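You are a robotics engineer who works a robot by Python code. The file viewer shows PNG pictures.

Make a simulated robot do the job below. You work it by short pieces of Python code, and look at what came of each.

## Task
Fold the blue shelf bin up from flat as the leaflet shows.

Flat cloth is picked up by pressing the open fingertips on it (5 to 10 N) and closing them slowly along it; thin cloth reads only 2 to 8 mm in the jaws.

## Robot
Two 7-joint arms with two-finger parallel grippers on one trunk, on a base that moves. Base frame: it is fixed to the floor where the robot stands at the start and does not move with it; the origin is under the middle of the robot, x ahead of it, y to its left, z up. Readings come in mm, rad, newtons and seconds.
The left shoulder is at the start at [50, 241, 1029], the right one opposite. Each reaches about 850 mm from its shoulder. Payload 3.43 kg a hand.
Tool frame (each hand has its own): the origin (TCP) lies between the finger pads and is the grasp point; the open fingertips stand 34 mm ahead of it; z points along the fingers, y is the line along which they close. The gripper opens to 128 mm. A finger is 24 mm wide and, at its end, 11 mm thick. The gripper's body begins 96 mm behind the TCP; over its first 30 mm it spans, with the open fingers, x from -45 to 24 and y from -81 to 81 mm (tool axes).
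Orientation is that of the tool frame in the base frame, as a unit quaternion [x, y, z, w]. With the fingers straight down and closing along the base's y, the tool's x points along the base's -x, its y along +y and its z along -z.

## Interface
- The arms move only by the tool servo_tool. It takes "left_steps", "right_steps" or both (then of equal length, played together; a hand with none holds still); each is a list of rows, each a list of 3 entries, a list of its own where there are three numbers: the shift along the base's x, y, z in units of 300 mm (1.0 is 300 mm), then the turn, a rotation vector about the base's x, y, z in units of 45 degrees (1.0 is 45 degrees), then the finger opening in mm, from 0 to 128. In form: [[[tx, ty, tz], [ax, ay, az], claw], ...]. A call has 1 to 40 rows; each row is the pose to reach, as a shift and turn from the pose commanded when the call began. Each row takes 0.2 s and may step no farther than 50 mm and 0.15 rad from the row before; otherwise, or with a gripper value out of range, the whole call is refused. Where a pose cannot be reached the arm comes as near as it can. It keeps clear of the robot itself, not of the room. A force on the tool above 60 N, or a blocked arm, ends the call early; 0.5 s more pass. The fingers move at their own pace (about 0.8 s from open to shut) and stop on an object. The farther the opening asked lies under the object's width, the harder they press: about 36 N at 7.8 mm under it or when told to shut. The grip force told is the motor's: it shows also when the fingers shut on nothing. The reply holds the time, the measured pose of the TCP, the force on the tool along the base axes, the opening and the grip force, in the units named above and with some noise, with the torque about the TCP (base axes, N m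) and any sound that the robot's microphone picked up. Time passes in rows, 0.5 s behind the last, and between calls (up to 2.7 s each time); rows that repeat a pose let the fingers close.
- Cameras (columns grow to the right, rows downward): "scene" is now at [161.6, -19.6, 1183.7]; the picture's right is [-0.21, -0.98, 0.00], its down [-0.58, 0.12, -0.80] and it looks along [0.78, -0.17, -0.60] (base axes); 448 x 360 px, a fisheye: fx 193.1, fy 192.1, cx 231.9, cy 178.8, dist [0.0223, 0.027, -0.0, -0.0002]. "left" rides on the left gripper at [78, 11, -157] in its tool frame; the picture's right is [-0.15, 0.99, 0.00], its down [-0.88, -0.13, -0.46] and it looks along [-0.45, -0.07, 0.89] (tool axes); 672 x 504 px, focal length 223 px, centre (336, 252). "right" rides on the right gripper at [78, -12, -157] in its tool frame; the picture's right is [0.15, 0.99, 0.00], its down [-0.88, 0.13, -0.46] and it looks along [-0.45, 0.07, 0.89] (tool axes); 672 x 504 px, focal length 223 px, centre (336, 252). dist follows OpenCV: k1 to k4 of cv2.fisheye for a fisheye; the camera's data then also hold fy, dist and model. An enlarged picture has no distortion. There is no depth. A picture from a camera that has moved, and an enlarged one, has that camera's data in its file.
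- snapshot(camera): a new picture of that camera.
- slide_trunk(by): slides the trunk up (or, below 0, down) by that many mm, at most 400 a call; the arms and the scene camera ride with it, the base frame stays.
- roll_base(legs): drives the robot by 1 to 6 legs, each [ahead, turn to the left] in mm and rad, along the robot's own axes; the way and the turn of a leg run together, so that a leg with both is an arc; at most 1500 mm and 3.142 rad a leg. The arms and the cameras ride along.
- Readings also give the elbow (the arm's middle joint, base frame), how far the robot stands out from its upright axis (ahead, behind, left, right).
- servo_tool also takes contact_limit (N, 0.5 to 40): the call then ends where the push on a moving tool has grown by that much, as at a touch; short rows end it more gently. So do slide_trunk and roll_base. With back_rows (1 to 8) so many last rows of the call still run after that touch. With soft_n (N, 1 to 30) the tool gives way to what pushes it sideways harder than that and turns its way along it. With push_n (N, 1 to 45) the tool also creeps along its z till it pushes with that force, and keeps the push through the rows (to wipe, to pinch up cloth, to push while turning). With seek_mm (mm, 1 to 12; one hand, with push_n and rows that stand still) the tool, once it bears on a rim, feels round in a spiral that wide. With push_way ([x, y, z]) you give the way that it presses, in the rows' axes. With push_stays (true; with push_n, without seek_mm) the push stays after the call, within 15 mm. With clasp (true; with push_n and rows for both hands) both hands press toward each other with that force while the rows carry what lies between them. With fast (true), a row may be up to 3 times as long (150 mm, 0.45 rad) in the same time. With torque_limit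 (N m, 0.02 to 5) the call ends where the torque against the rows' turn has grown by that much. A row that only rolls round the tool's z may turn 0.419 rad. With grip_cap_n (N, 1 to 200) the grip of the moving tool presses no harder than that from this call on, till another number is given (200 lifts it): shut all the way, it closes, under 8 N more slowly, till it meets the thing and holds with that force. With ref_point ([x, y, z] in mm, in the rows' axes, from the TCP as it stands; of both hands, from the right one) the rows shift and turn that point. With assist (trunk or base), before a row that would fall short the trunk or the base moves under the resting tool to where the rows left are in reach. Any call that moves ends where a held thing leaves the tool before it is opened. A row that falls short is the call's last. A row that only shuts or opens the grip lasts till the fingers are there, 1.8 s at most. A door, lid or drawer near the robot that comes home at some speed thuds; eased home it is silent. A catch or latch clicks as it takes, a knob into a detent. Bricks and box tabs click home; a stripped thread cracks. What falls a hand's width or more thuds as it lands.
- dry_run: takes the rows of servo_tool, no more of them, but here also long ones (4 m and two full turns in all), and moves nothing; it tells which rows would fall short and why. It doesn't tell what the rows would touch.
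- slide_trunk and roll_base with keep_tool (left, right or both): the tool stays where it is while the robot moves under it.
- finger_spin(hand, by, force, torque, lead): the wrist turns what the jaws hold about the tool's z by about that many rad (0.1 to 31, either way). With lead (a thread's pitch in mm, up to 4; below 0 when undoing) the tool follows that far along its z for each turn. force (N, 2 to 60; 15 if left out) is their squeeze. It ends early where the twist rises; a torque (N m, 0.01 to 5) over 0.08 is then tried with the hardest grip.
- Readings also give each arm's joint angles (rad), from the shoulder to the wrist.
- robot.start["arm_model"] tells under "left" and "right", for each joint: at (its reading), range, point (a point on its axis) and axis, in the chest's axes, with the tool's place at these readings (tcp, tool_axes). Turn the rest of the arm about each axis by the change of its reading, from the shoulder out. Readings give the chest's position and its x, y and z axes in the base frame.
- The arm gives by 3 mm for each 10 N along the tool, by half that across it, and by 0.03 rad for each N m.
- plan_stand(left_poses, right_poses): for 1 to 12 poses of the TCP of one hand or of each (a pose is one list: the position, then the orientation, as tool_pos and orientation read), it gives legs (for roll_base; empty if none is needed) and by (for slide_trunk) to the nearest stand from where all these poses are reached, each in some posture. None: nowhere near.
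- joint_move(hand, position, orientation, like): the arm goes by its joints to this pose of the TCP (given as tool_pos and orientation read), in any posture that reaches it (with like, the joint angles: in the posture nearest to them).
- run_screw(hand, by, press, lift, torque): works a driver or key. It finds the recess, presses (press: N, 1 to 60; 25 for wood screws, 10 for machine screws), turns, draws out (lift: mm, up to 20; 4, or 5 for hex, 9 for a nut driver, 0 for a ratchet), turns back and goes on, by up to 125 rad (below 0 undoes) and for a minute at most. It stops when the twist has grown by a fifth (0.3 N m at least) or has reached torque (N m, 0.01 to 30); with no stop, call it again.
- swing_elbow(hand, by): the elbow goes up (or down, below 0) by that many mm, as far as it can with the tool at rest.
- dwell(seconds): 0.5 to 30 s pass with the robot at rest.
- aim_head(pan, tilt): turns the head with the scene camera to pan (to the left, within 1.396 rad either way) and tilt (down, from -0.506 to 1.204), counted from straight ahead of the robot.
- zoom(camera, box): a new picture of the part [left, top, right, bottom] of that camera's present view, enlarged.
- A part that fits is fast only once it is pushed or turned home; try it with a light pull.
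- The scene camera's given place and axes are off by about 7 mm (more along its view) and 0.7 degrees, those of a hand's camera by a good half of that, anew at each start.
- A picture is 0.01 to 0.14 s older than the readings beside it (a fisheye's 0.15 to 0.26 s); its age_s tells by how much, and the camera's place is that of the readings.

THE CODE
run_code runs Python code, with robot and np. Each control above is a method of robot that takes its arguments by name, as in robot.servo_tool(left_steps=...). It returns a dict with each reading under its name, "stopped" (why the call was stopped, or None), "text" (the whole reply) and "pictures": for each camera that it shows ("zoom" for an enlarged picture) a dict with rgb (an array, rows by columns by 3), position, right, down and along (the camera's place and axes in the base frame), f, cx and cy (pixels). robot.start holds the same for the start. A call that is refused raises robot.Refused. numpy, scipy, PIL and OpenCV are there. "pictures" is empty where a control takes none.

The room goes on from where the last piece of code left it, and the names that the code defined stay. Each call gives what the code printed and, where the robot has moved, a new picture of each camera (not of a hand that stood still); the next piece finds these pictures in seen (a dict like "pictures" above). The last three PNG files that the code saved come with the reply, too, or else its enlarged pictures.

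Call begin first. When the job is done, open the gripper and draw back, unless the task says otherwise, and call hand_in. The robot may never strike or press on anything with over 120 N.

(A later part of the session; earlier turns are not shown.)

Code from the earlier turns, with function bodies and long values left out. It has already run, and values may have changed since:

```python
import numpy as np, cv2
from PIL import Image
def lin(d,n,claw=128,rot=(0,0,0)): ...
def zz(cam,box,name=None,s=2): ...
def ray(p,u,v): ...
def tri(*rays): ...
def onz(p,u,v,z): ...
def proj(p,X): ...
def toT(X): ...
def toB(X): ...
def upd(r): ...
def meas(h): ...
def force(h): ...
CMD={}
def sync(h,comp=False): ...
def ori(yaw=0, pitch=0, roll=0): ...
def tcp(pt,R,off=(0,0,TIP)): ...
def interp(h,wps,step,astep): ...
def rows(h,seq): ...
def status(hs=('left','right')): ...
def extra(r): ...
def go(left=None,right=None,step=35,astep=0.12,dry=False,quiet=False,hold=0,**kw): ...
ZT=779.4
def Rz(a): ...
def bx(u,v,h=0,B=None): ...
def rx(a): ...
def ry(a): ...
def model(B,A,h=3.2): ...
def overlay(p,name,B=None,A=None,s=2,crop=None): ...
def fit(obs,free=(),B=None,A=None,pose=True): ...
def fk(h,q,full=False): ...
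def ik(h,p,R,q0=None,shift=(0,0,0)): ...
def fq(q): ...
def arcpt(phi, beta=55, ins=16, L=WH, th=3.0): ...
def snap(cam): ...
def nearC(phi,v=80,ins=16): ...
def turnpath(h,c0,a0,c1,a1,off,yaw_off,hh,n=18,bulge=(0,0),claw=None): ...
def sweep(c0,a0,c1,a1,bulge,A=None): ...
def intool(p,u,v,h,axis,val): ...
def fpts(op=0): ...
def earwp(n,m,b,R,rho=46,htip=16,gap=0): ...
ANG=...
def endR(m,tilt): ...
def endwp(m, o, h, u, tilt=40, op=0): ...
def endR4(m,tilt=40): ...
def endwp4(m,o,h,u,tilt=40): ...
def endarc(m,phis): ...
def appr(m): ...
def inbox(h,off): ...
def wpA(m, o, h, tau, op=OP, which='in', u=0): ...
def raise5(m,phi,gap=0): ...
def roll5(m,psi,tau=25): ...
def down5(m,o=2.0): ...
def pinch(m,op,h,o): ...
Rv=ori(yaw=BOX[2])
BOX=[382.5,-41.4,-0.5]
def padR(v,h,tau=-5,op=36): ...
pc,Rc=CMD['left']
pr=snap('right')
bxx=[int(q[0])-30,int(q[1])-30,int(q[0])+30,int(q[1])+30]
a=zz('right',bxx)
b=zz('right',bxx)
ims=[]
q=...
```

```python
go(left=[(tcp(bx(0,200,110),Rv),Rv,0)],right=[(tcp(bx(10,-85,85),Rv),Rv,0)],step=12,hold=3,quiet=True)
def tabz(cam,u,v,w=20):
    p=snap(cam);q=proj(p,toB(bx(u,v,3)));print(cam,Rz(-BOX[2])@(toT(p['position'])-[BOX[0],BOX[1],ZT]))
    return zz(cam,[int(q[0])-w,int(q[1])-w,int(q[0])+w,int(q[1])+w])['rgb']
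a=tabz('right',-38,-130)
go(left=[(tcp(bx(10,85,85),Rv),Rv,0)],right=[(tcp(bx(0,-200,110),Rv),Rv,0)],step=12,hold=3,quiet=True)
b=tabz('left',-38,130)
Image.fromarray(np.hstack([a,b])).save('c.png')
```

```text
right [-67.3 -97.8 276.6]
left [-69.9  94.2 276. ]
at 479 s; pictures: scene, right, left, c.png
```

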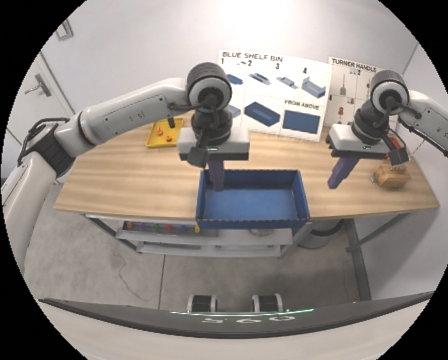

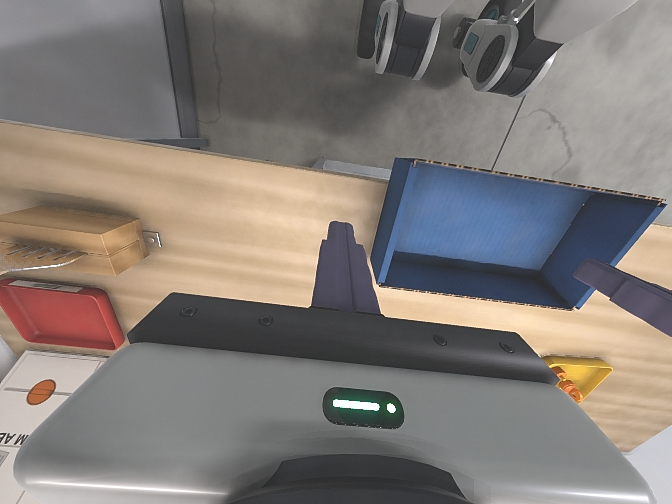

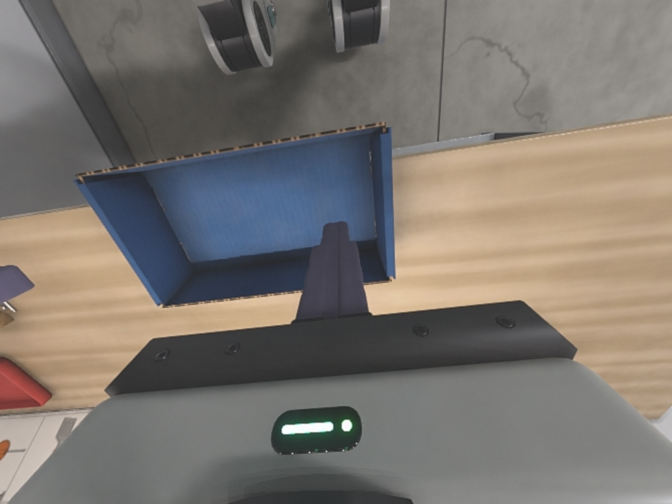

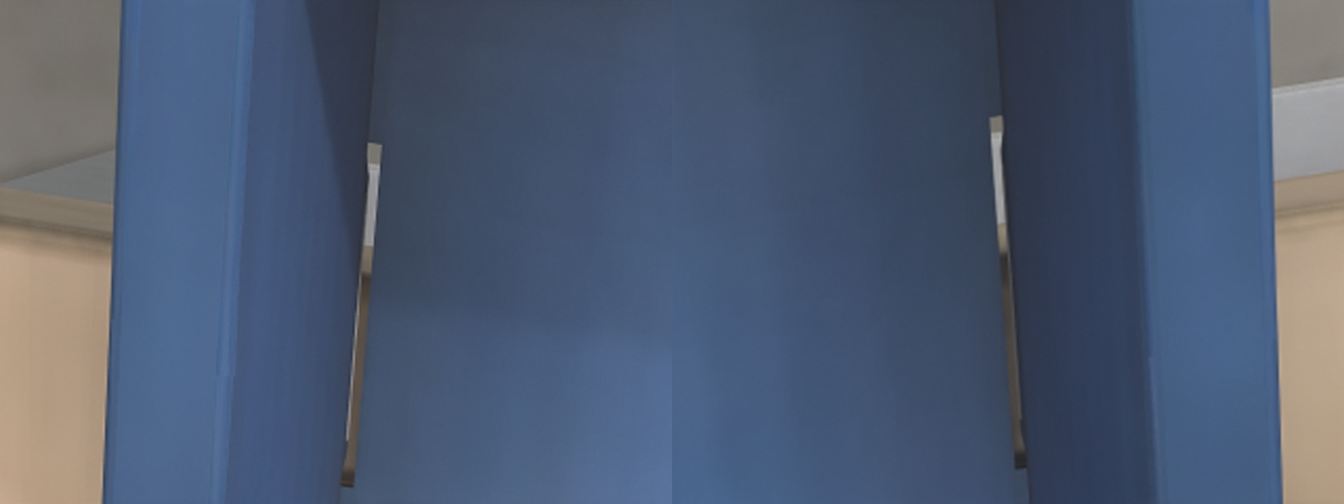

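```python
BOX=[382.5,-43.3,-0.5]
go(left=[(tcp(bx(15,70,85),Rv),Rv,0)],right=[(tcp(bx(0,-130.5,100),Rv),Rv,0),(tcp(bx(0,-130.5,85),Rv),Rv,0)],step=12,hold=3)
a=tabz('left',-38,-130,25)
for h in (76,73,70,67,64,61,58):
    r=go(right=[(tcp(bx(0,-130.5,h),Rv),Rv,0)],step=3,hold=3,quiet=True);print(h,inbox('right',(0,0,34)),force('right'))
    if force('right')[2]>25: break
b=tabz('left',-38,-130,25)
go(right=[(tcp(bx(0,-130.5,88),Rv),Rv,0)],step=5,hold=3)
c=tabz('left',-38,-130,25)
Image.fromarray(np.hstack([a[:,110:560],b[:,110:560],c[:,110:560]])).save('c.png')
```

```text
left: tip [396.2  25.2 864.4] err [-2.2 -1.3  0. ] aerr [-0.1 -0.5  0.1] F [-0.6 -1.1 -0.2] Tq [-1.  3. -1.]cNm open 0.2 grip 27.6 q [1.4, 0.3, -1.4, 1.71, -1.72, 1.7, -1.77] elb [ 320.4  315.5 1093.4]
right: tip [ 381.4 -174.3  865.1] err [-0.  -0.4  0.7] aerr [-0.1 -0.1 -0. ] F [-0.1  0.1  0.5] Tq [ 3. -1. -1.]cNm open 0.0 grip 27.8 q [1.48, 0.79, -1.5, 1.99, -1.62, 1.61, -1.94] elb [ 255.5 -447.3 1121.2]
left [-65.3  82.3 276. ]
76 [   1.2 -130.9   75.8] [-0.4 -0.1  0. ]
73 [   0.7 -130.7   73.4] [-0.7 -0.5 -0.1]
70 [  -0.8 -131.6   70.6] [ 0.6 -0.7  3.4]
67 [  -0.8 -131.    70.4] [-1.7 -0.1 10.6]
64 [  -0.2 -130.4   71.5] [-3.2 -0.  17.6]
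61 [  -0.1 -130.3   71.2] [-3.4 -1.4 21.8]
58 [  -0.2 -130.2   69.9] [-4.3 -0.6 25.6]
left [-66.2  81.4 275.1]
right: tip [ 381.  -174.3  868.8] err [-0.4 -0.5  1.4] aerr [-0.1 -0.1 -0. ] F [-0.1 -0.1  0.3] Tq [0. 0. 1.]cNm open 0.0 grip 27.9 q [1.52, 0.79, -1.52, 1.99, -1.59, 1.6, -1.93] elb [ 256.2 -449.2 1128.7]
left [-66.   80.6 274.9]
at 490 s; pictures: scene, right, left, c.png
```

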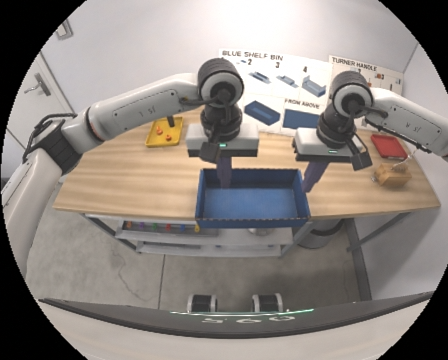

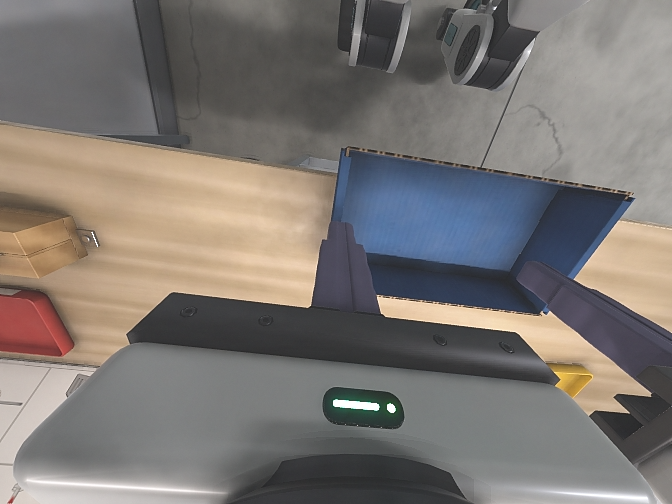

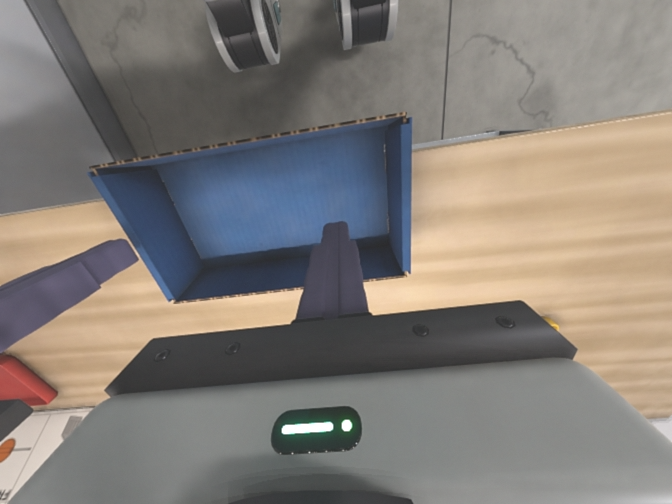

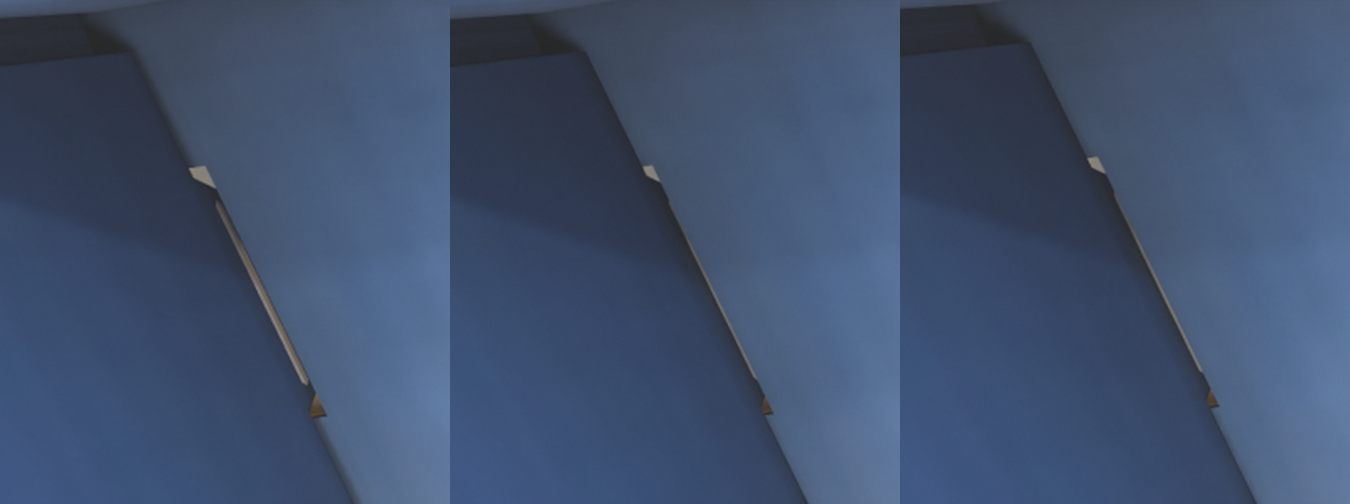

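```python
go(right=[(tcp(bx(0,-150,170),Rv),Rv,0),(tcp([370,-300,1000],Rv),Rv,0)],step=25,quiet=True)
go(left=[(tcp(bx(20,0,100),Rv),Rv,110)],step=15,hold=4,quiet=True)
go(left=[(tcp(bx(20,0,14),Rv),Rv,110)],step=12,hold=1)
go(left=[(tcp(bx(158,0,14),Rv),Rv,110)],step=5,hold=2)
go(left=[(tcp(bx(115,0,14),Rv),Rv,110),(tcp(bx(110,0,130),Rv),Rv,128)],step=12,hold=3)
BOX=[482,-44,-0.5]
ANG.update(wN=90,wF=90,dL=90,dR=90,sL=90,sR=90,fL=90,fR=90,eNL=90,eFL=90,eNR=90,eFR=90)
p=snap('left');pz=zz('left',[170,110,500,330],'a.png',2)
```

```text
left: tip [402.2 -45.4 792.4] err [-0.3 -2.  -1. ] aerr [-0.  -0.   0.2] F [-0.5 -0.9 -0.2] Tq [ 0. -1. -2.]cNm open 109.7 grip 0.0 q [1.32, 0.08, -1.52, 1.46, -1.83, 1.58, -1.78] elb [ 320.9  247.2 1065.2]
left: tip [539.7 -46.8 794.3] err [-0.8 -2.2  0.9] aerr [-0.  -0.   0.1] F [ 0.6 -0.4  0.4] Tq [ 1. -5.  2.]cNm open 109.7 grip 0.0 q [1.39, -0.23, -1.49, 0.56, -1.77, 1.49, -2.36] elb [ 311.4  150.  1090.4]
left: tip [491.4 -44.8 909.3] err [-1.3 -0.6 -0.1] aerr [ 0.1 -0.3  0.1] F [-0.5 -0.1 -1.1] Tq [-1. -3.  1.]cNm open 127.9 grip 0.1 q [1.53, -0.05, -1.38, 1.03, -1.71, 1.71, -2.08] elb [ 331.1  207.3 1138.7]
at 505 s; pictures: scene, right, left, a.png
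```

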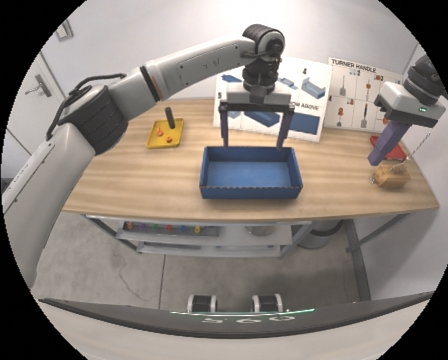

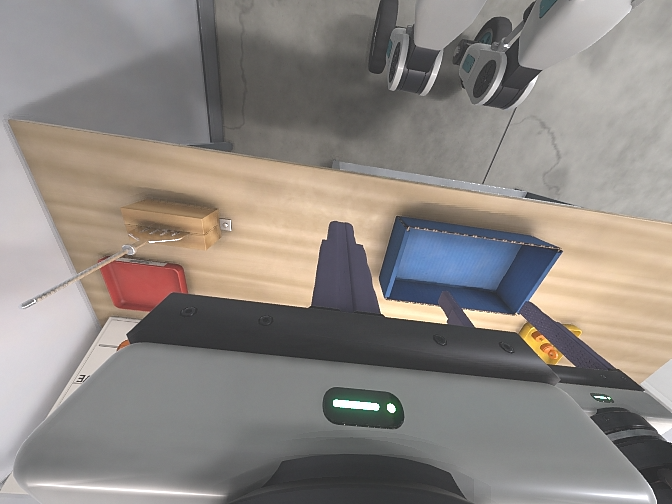

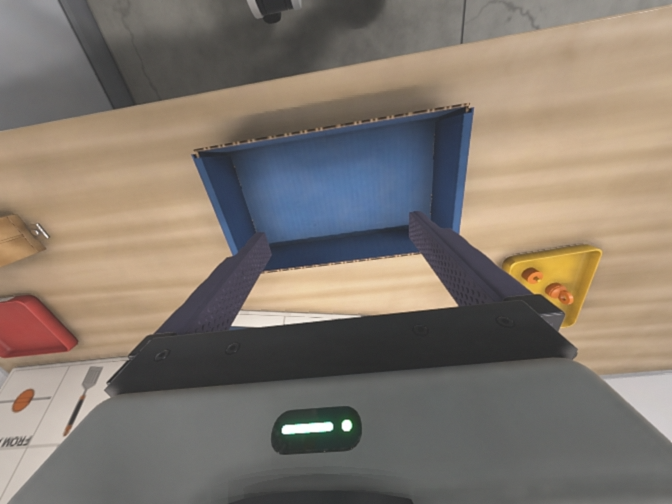

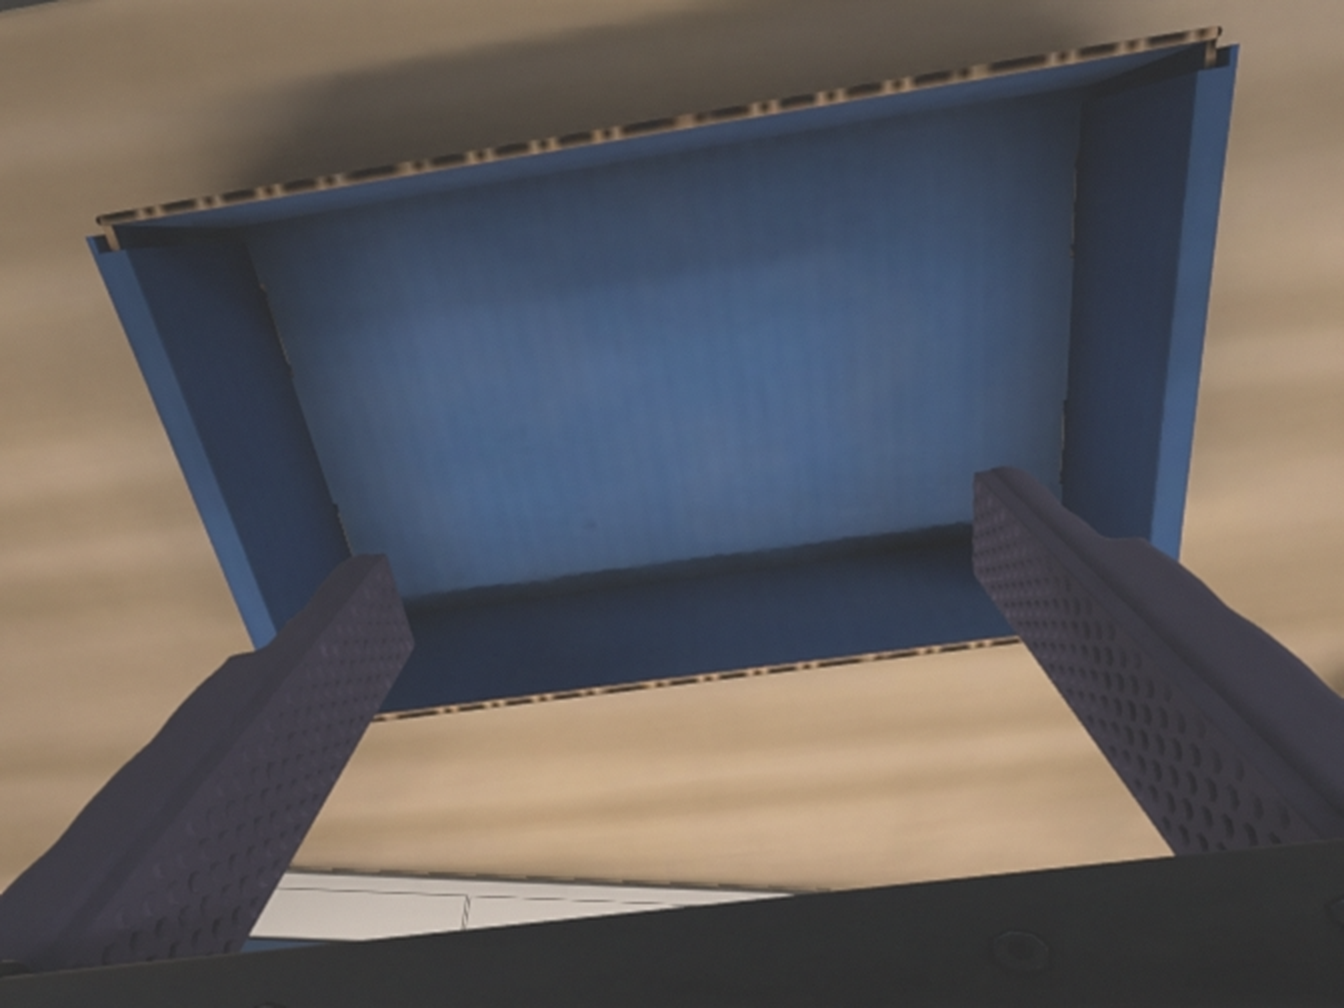

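```python
def rim(u,v,h): return Rz(-BOX[2])@(toT(onz(pz,u/2,v/2,ZT+h))-[BOX[0],BOX[1],ZT])
print('near wall top',rim(660,122,68.5),'far wall top',rim(700,679,68.5))
print('end tops',rim(1238,45,71),rim(87,238,71))
R=ori()
go(left=[(tcp([450,0,990],R),R,128),(tcp([350,270,1000],R),R,128)],right=[(tcp([340,-320,1000],R),R,128)],step=25,hold=3)
r=upd(robot.dwell(seconds=15));extra(r)
ps=zz('scene',[135,90,345,230],'a.png',3)
pl=snap('left');ims=[]
for cam,v in(('left',-130),('right',130)):
    p=snap(cam);q=proj(p,toB(bx(0,v,3)));ims.append(zz(cam,[int(q[0])-45,int(q[1])-40,int(q[0])+45,int(q[1])+40])['rgb'])
Image.fromarray(np.hstack(ims)).save('c.png')
```

```text
near wall top [-77.6   9.1  68.5] far wall top [78.5 -1.7 68.5]
end tops [-73.7 144.5  71. ] [ -72.9 -138.    71. ]
left: tip [ 349.5  268.7 1000.6] err [-0.6 -1.2  0.6] aerr [-0.1 -0.1 -0.2] F [ 0.2  0.  -0.1] Tq [-1.  1. -1.]cNm open 127.9 grip 0.0 q [1.74, 1.07, -1.33, 2.04, -1.31, 1.87, -2.12] elb [ 185.4  499.5 1177.3]
right: tip [ 340.8 -319.5  999.1] err [ 0.8  0.5 -0.9] aerr [0. 0. 0.] F [ 0.3 -0.4 -0.1] Tq [-3.  4.  0.]cNm open 128.0 grip 0.0 q [1.73, 1.21, -1.31, 2.04, -1.32, 1.91, -2.26] elb [ 143.9 -525.3 1168.4]
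at 525 s; pictures: scene, right, left, a.png, c.png
```

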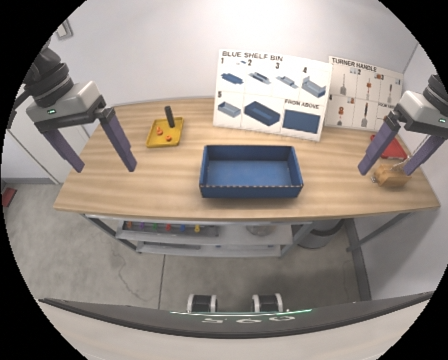

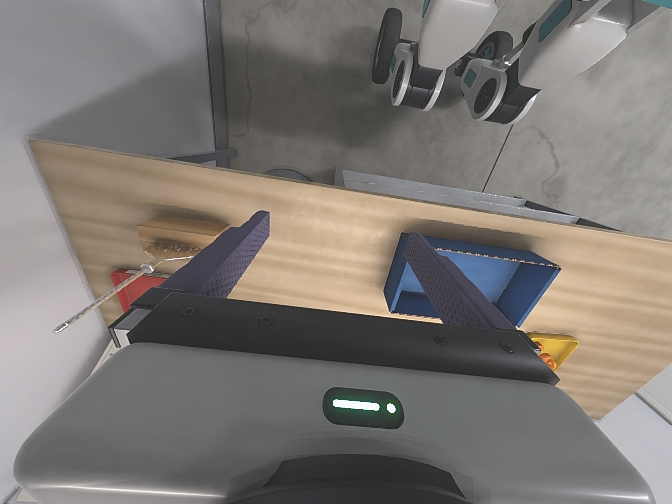

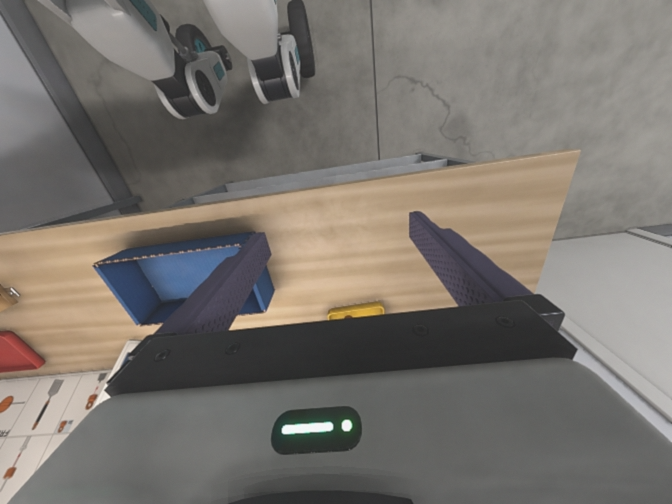

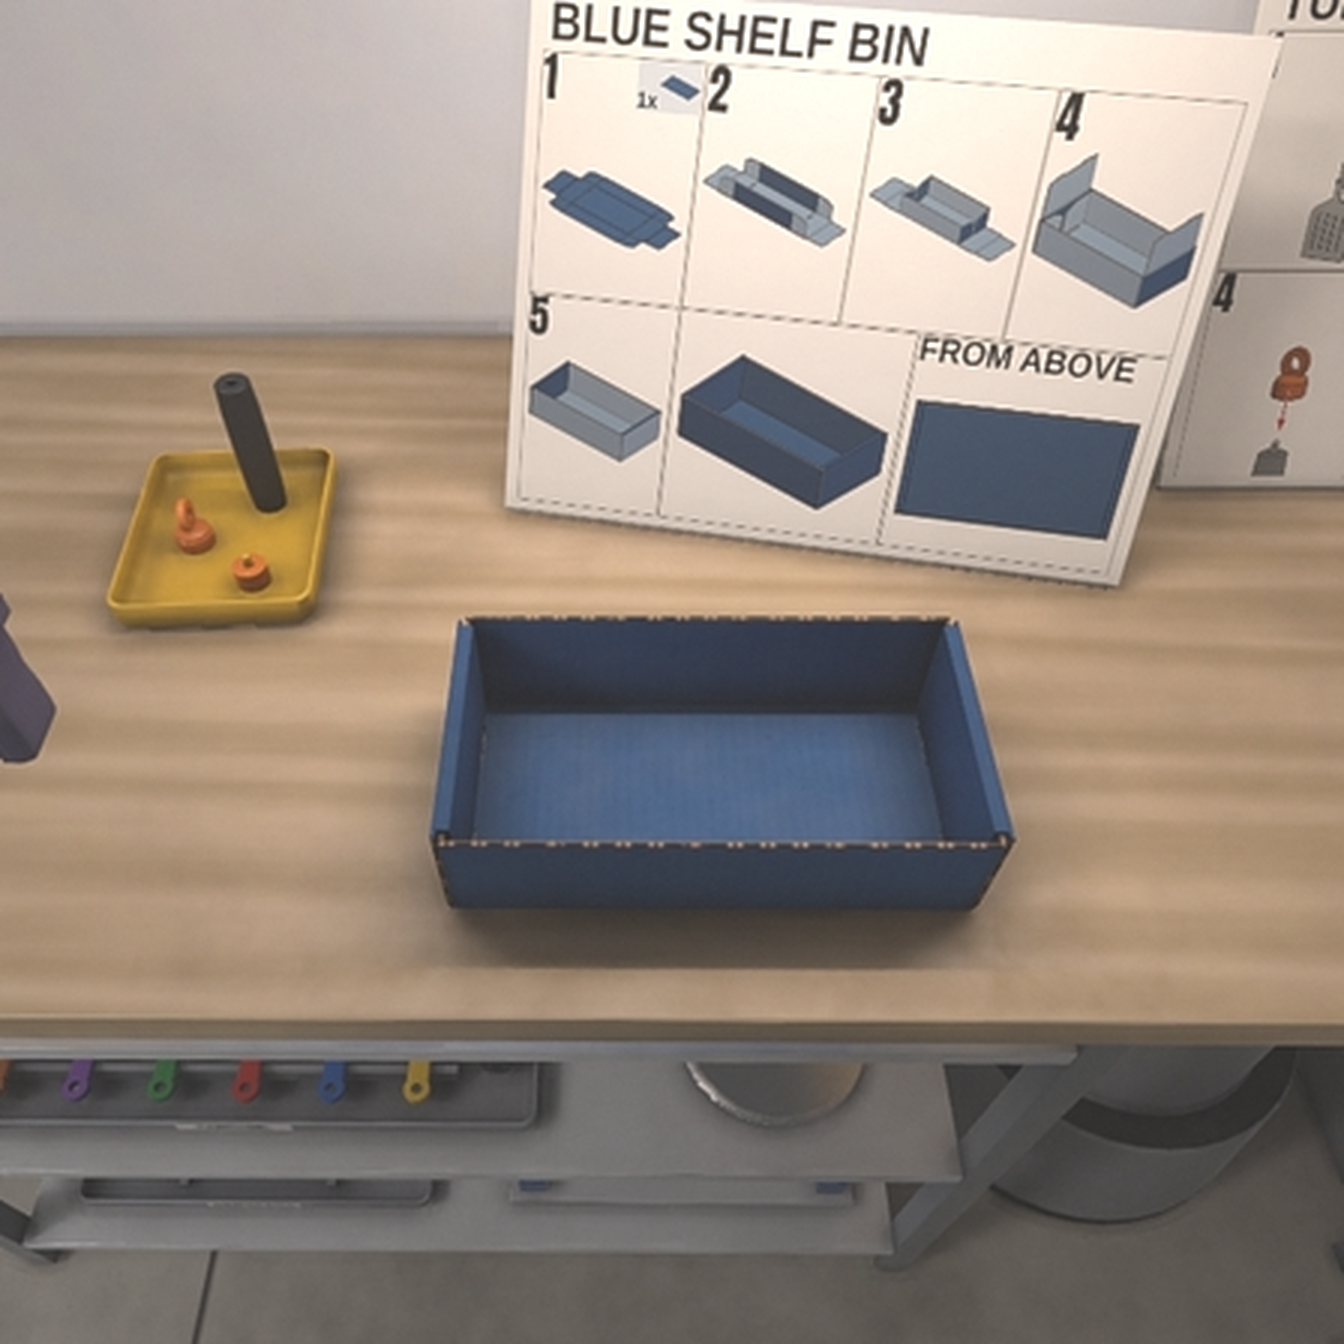

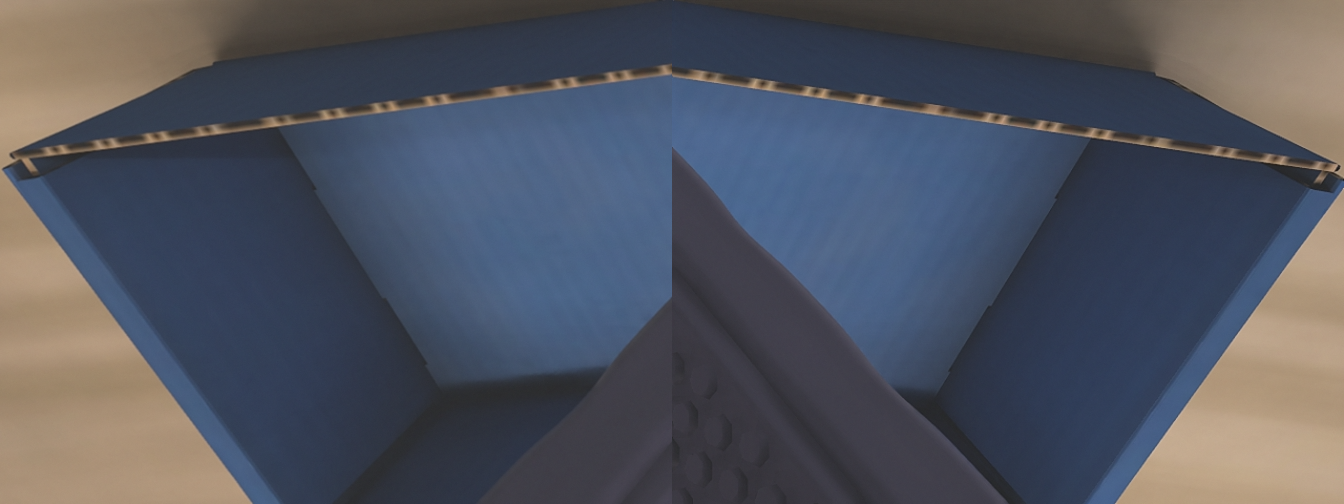

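```python
BOX=[482.5,-42,-0.5]
Rv=ori(yaw=BOX[2])
def sq(d,h=45): return dict(left=[(tcp(bx(-d-12,-15,h),Rv),Rv,0)],right=[(tcp(bx(d+12,-15,h),Rv),Rv,0)])
r=go(left=[(tcp(bx(-105,60,130),Rv),Rv,0)]+sq(92,110)['left']+sq(90)['left']+sq(72)['left'],right=[(tcp(bx(100,-80,140),Rv),Rv,0)]+sq(92,110)['right']+sq(90)['right']+sq(72)['right'],dry=True)
if 'every row' in r['text']:
    go(right=[(tcp(bx(100,-80,140),Rv),Rv,0)]+sq(92,110)['right'],step=25,hold=1)
    go(left=[(tcp(bx(-105,60,130),Rv),Rv,0)]+sq(92,110)['left'],step=25,hold=1)
```

```text
every row is in reach
right: tip [586.9 -58.9 889.1] err [ 0.6 -0.8 -0.3] aerr [-0.5  0.1  0.1] F [ 0.3  0.8 -0.4] Tq [0. 0. 2.]cNm open 0.0 grip 26.8 q [1.56, -0.02, -1.48, 0.61, -1.66, 1.62, -2.51] elb [ 329.2 -213.5 1148.3]
left: tip [377.5 -56.1 888.7] err [-1.   0.  -0.7] aerr [-0.1 -0.2 -0.2] F [ 0.5  0.  -0.3] Tq [0. 0. 1.]cNm open 0.1 grip 27.2 q [1.56, 0.07, -1.53, 1.55, -1.59, 1.61, -1.67] elb [ 331.   241.8 1145.9]
at 532 s; pictures: scene, right, left
```

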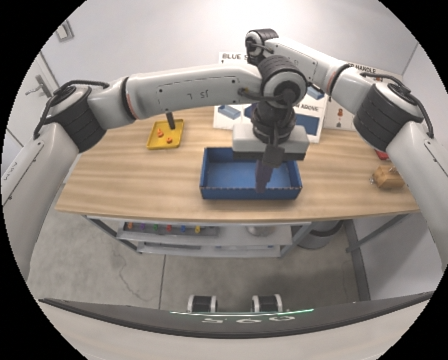

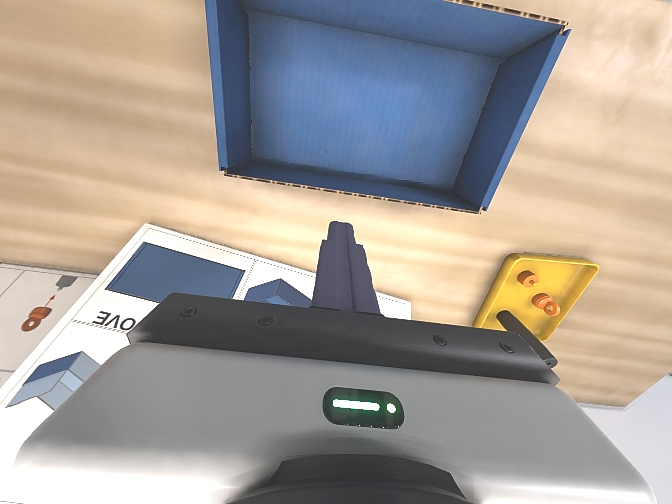

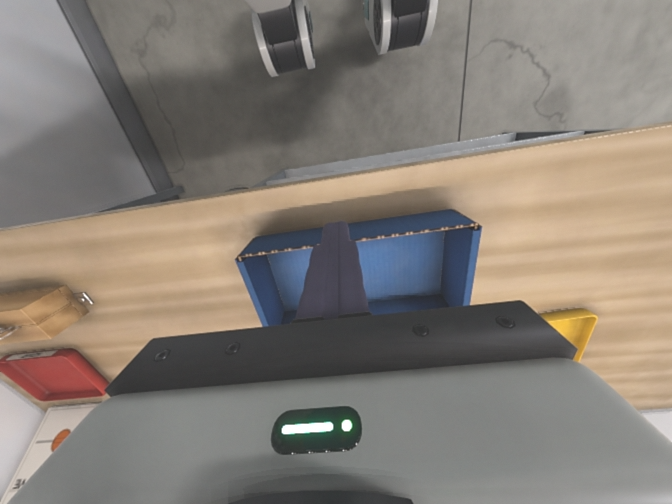

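```python
go(**sq(90,52),step=10,hold=2)
for d in (82,79,77,75.5,74,72.5):
    go(**sq(d,52),step=3,hold=4,quiet=True)
    print(d,inbox('left',(-12,0,34)),force('left'),inbox('right',(12,0,34)),force('right'))
    if min(-force('left')[0],force('right')[0])>2.5: break
upd(robot.dwell(seconds=4))
go(**sq(90,52),step=3,hold=2)
go(**sq(92,115),step=12,hold=2)
pz=zz('right',[180,0,600,260],'a.png',2)
```

```text
left: tip [378.7 -56.1 830.8] err [-1.8  0.1 -0.6] aerr [-0.1 -0.2 -0.3] F [0.5 0.9 0. ] Tq [-4.  0.  3.]cNm open 0.1 grip 26.7 q [1.47, 0.06, -1.61, 1.53, -1.68, 1.52, -1.68] elb [ 328.6  239.3 1117.2]
right: tip [584.4 -58.8 831.4] err [ 0.  -0.7  0. ] aerr [-0.3 -0.   0.1] F [ 0.9  0.5 -0.3] Tq [-2. -1. -1.]cNm open 0.0 grip 26.9 q [1.46, -0.02, -1.51, 0.59, -1.69, 1.52, -2.52] elb [ 330.5 -212.6 1120.1]
82 [-83.8 -15.5  52. ] [ 0.6  0.5 -0.1] [ 82.3 -15.6  51.7] [ 0.3 -0.3 -0.1]
79 [-80.5 -15.1  51.8] [1.1 0.5 0. ] [ 80.9 -16.2  52.2] [ 0.2 -0.2  0.1]
77 [-79.3 -16.2  52.4] [ 0.  -0.6  0.3] [ 78.5 -15.1  51.2] [ 0.1 -0.5  0.2]
75.5 [-77.1 -15.7  50.6] [-2.9  0.3  0.3] [ 78.3 -15.5  51.4] [3.3 0.4 0.1]
left: tip [378.9 -57.4 831.2] err [-1.6 -1.2 -0.2] aerr [-0.1 -0.2 -0.2] F [ 0.   0.9 -0.1] Tq [-2.  2.  1.]cNm open 0.1 grip 27.5 q [1.47, 0.06, -1.61, 1.53, -1.68, 1.52, -1.68] elb [ 332.4  239.2 1118.9]
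right: tip [584.2 -57.6 831.6] err [-0.2  0.4  0.2] aerr [-0.2 -0.  -0. ] F [-0.9 -0.2  0.7] Tq [ 1. -4.  0.]cNm open 0.0 grip 26.5 q [1.46, -0.02, -1.51, 0.6, -1.68, 1.52, -2.51] elb [ 331.2 -218.2 1118.1]
left: tip [378.4 -57.7 894.1] err [-0.1 -1.5 -0.3] aerr [-0.1 -0.2 -0.2] F [-0.1 -0.3  0.5] Tq [ 0. -1. -2.]cNm open 0.1 grip 27.1 q [1.57, 0.06, -1.52, 1.55, -1.58, 1.61, -1.67] elb [ 332.7  239.5 1149.1]
right: tip [586.7 -59.3 894.9] err [ 0.3 -1.2  0.5] aerr [-0.2 -0.  -0. ] F [ 0.3 -0.6 -0.2] Tq [-3.  0.  0.]cNm open 0.0 grip 26.7 q [1.57, -0.02, -1.48, 0.61, -1.65, 1.62, -2.51] elb [ 332.7 -215.1 1151.4]
at 546 s; pictures: scene, right, left, a.png
```

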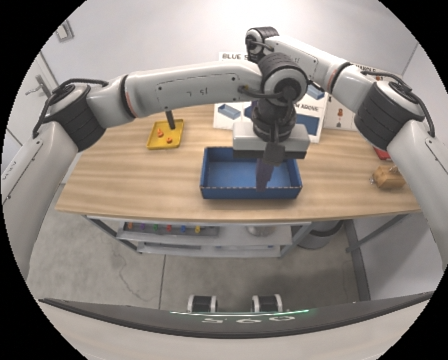

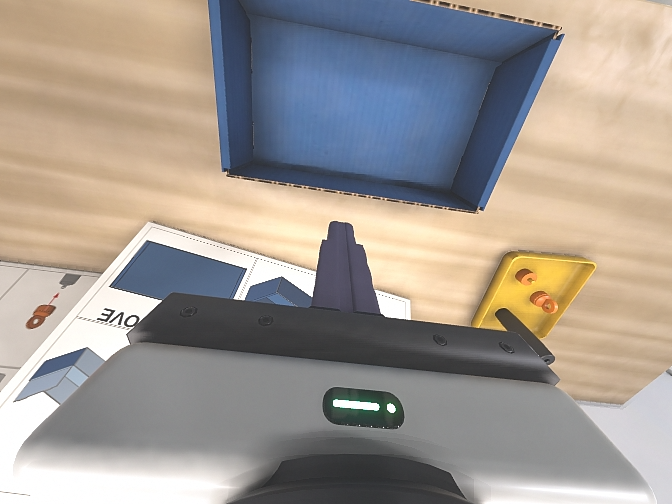

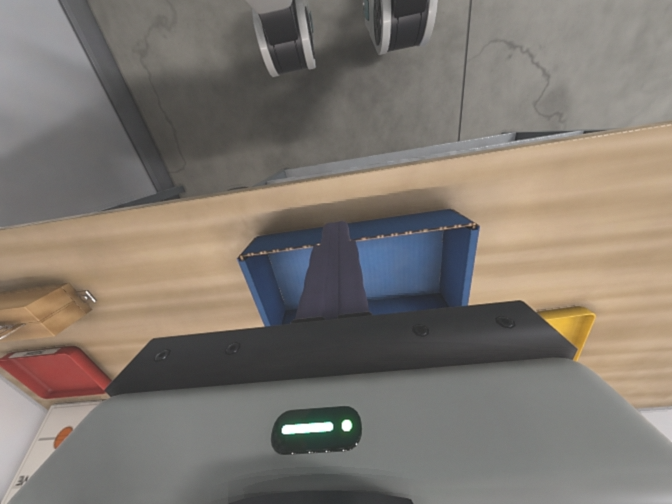

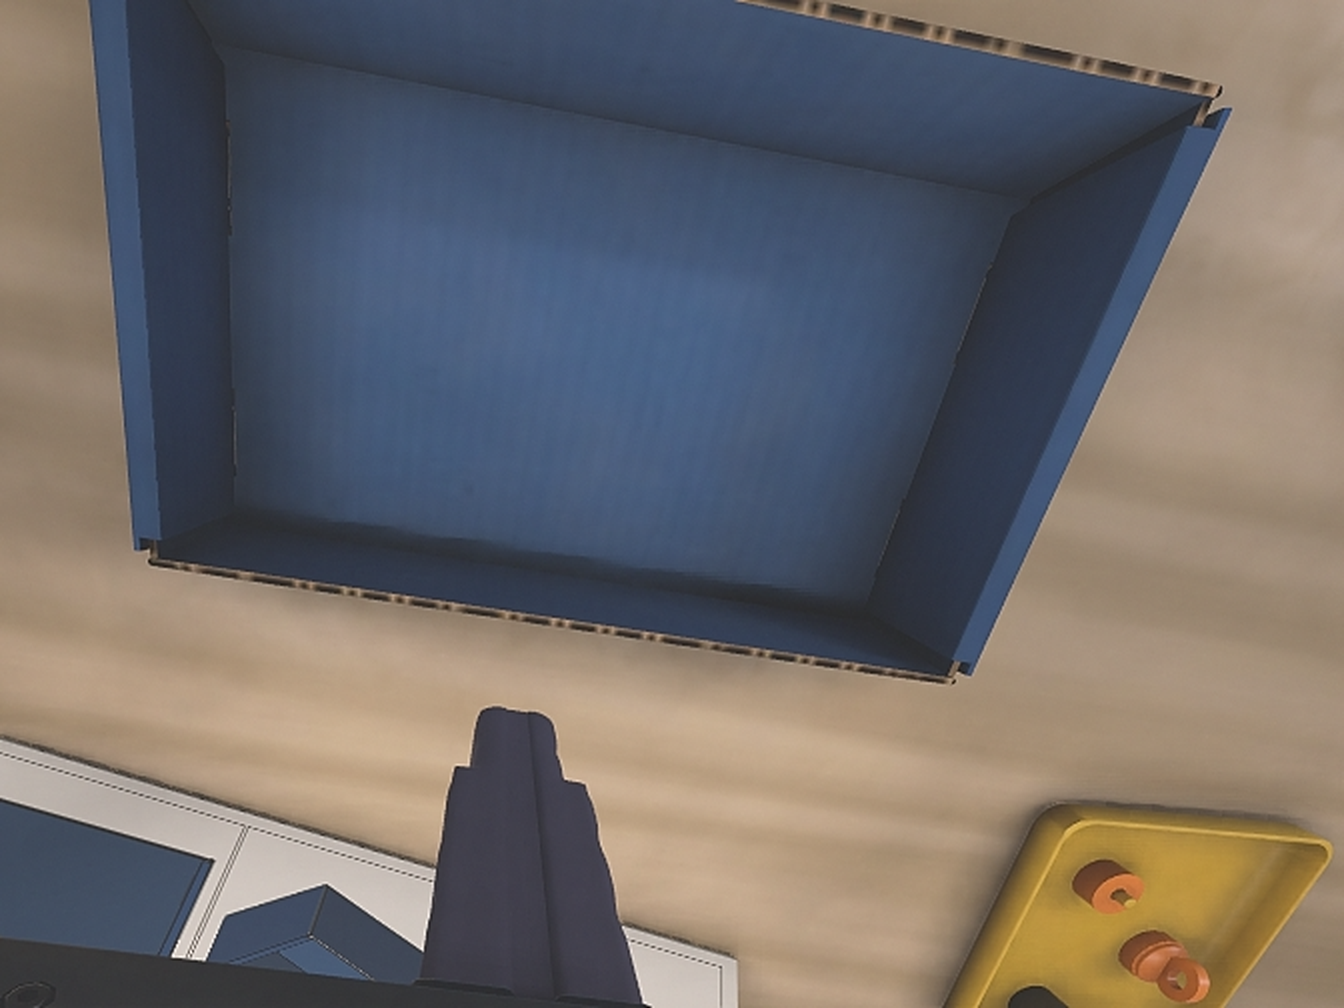

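```python
R=ori()
go(left=[(tcp([375,60,960],R),R,0),(tcp([350,270,1000],R),R,128)],step=25,hold=2)
go(right=[(tcp([540,-100,950],R),R,0),(tcp([340,-320,1000],R),R,128)],step=25,hold=3)
r=upd(robot.dwell(seconds=10));extra(r)
ps=zz('scene',[135,90,420,230],'a.png',3)
ims=[]
for cam,v in(('left',-130),('right',130)):
    p=snap(cam);q=proj(p,toB(bx(0,v,3)));ims.append(zz(cam,[int(q[0])-45,int(q[1])-40,int(q[0])+45,int(q[1])+40])['rgb'])
Image.fromarray(np.hstack(ims)).save('c.png')
```

```text
left: tip [348.9 267.9 999.2] err [-1.2 -1.9 -0.8] aerr [-0.3 -0.1 -0.2] F [-0.6  0.3  0.2] Tq [-2.  3.  2.]cNm open 127.8 grip 0.0 q [1.68, 1.07, -1.28, 2.06, -1.34, 1.87, -2.11] elb [ 185.8  503.1 1172.4]
right: tip [ 340.1 -321.8 1000.8] err [ 0.1 -1.7  0.8] aerr [-0.1 -0.1  0. ] F [-0.2  0.3  0.3] Tq [ 0.  4. -2.]cNm open 128.0 grip 0.0 q [1.7, 1.22, -1.3, 2.06, -1.35, 1.89, -2.26] elb [ 140.9 -525.8 1174.1]
at 563 s; pictures: scene, right, left, a.png, c.png
```

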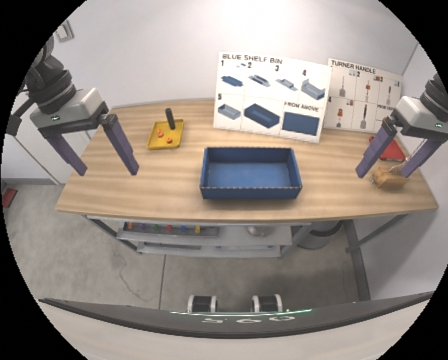

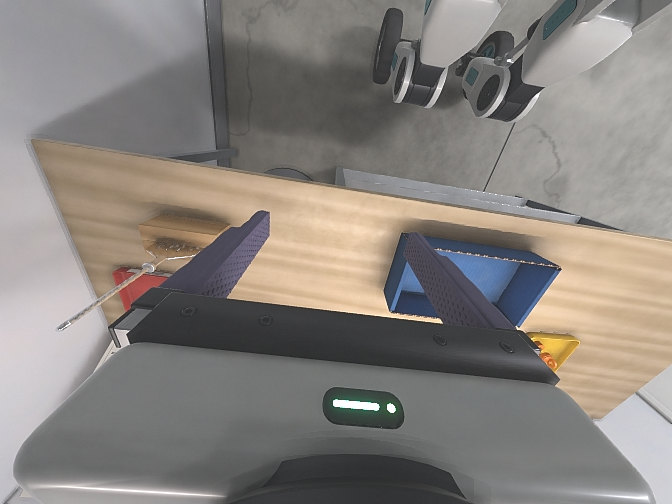

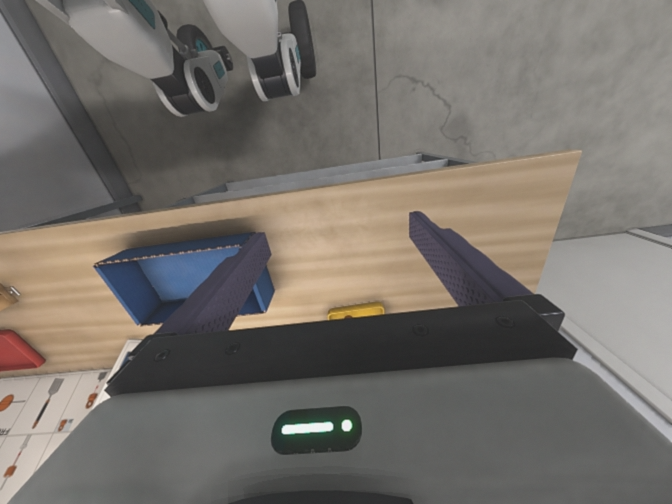

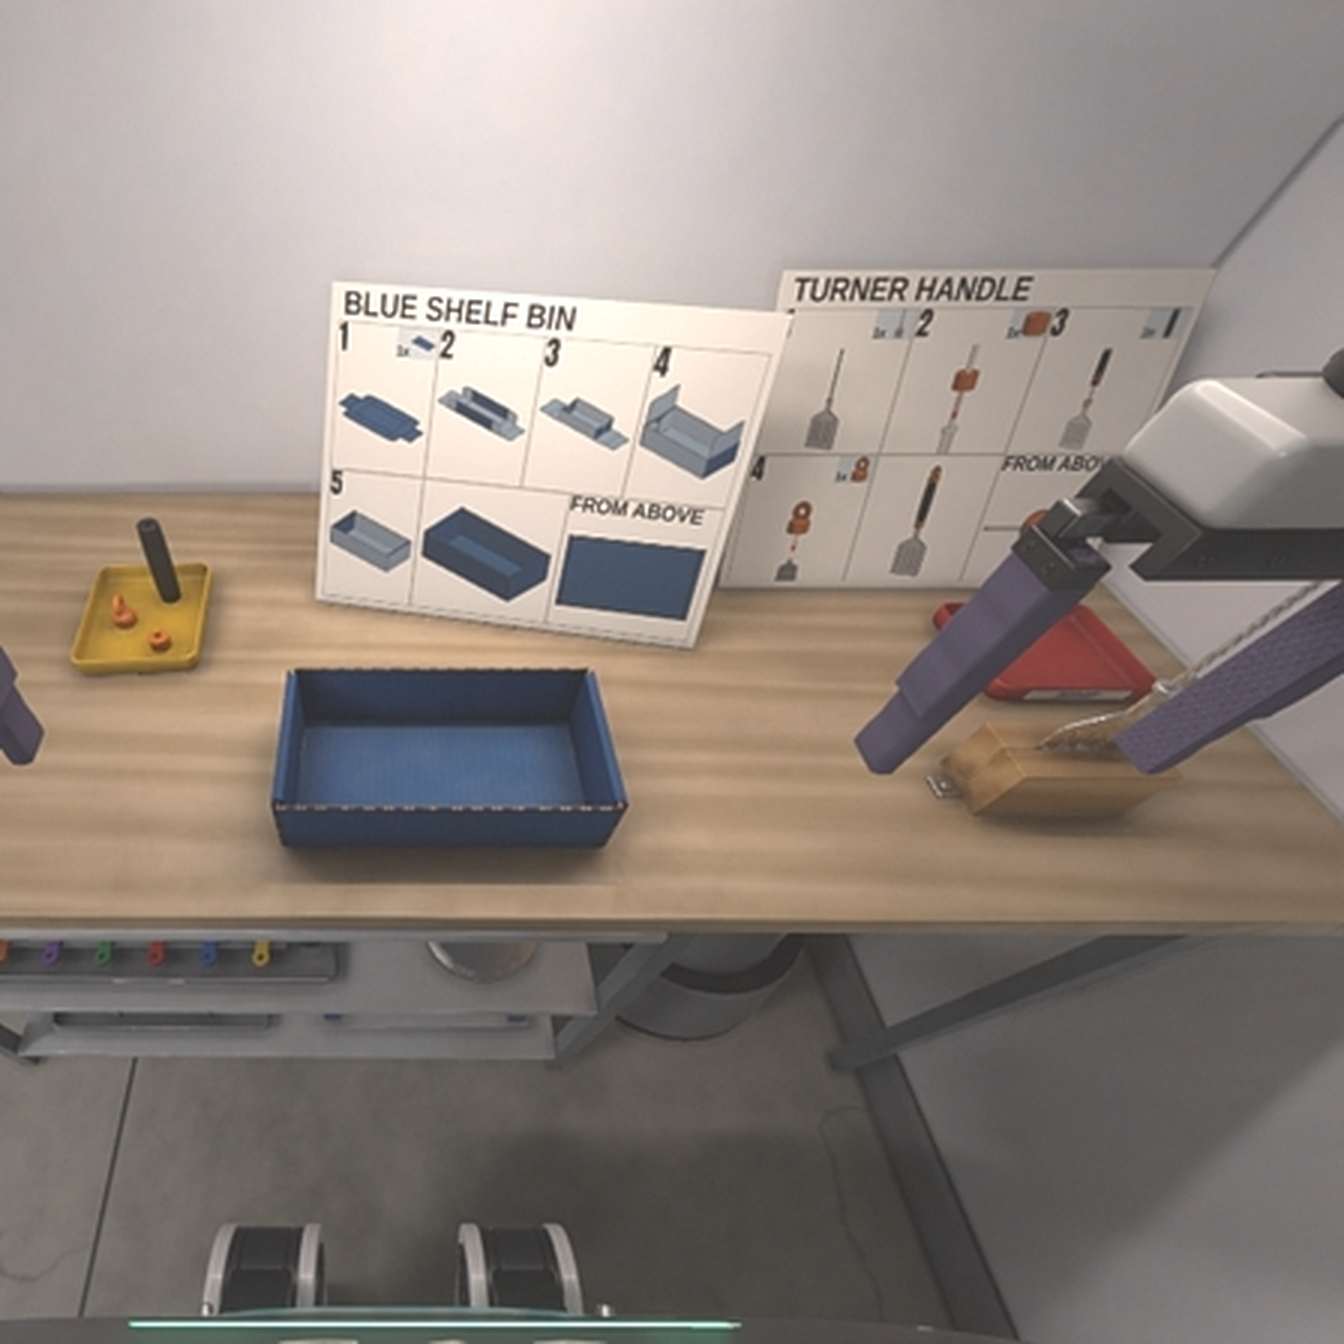

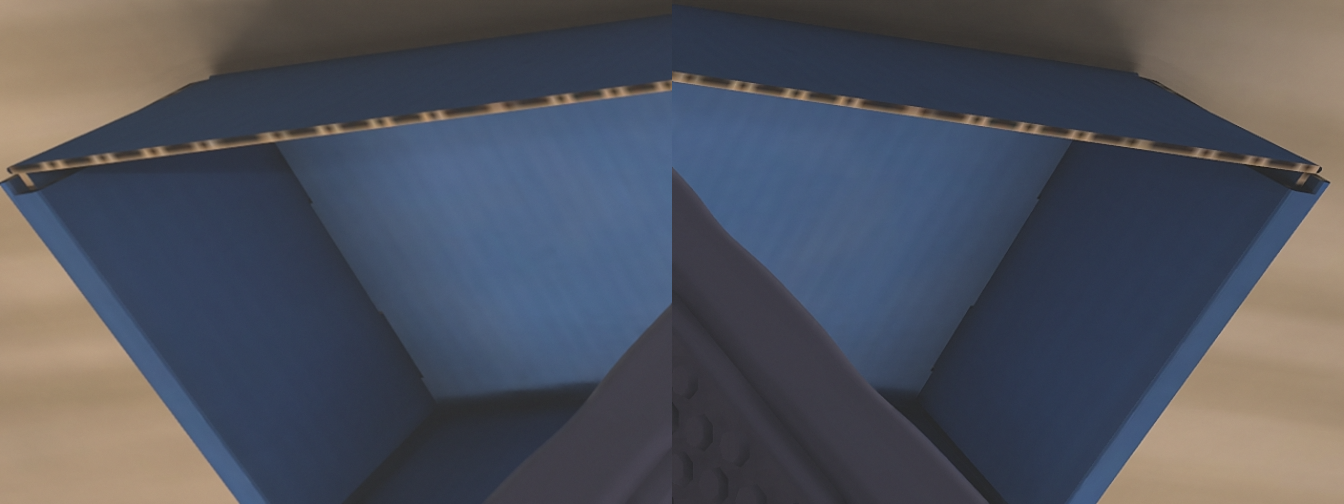

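Request:
hand_in()

```text
Handed in.
```

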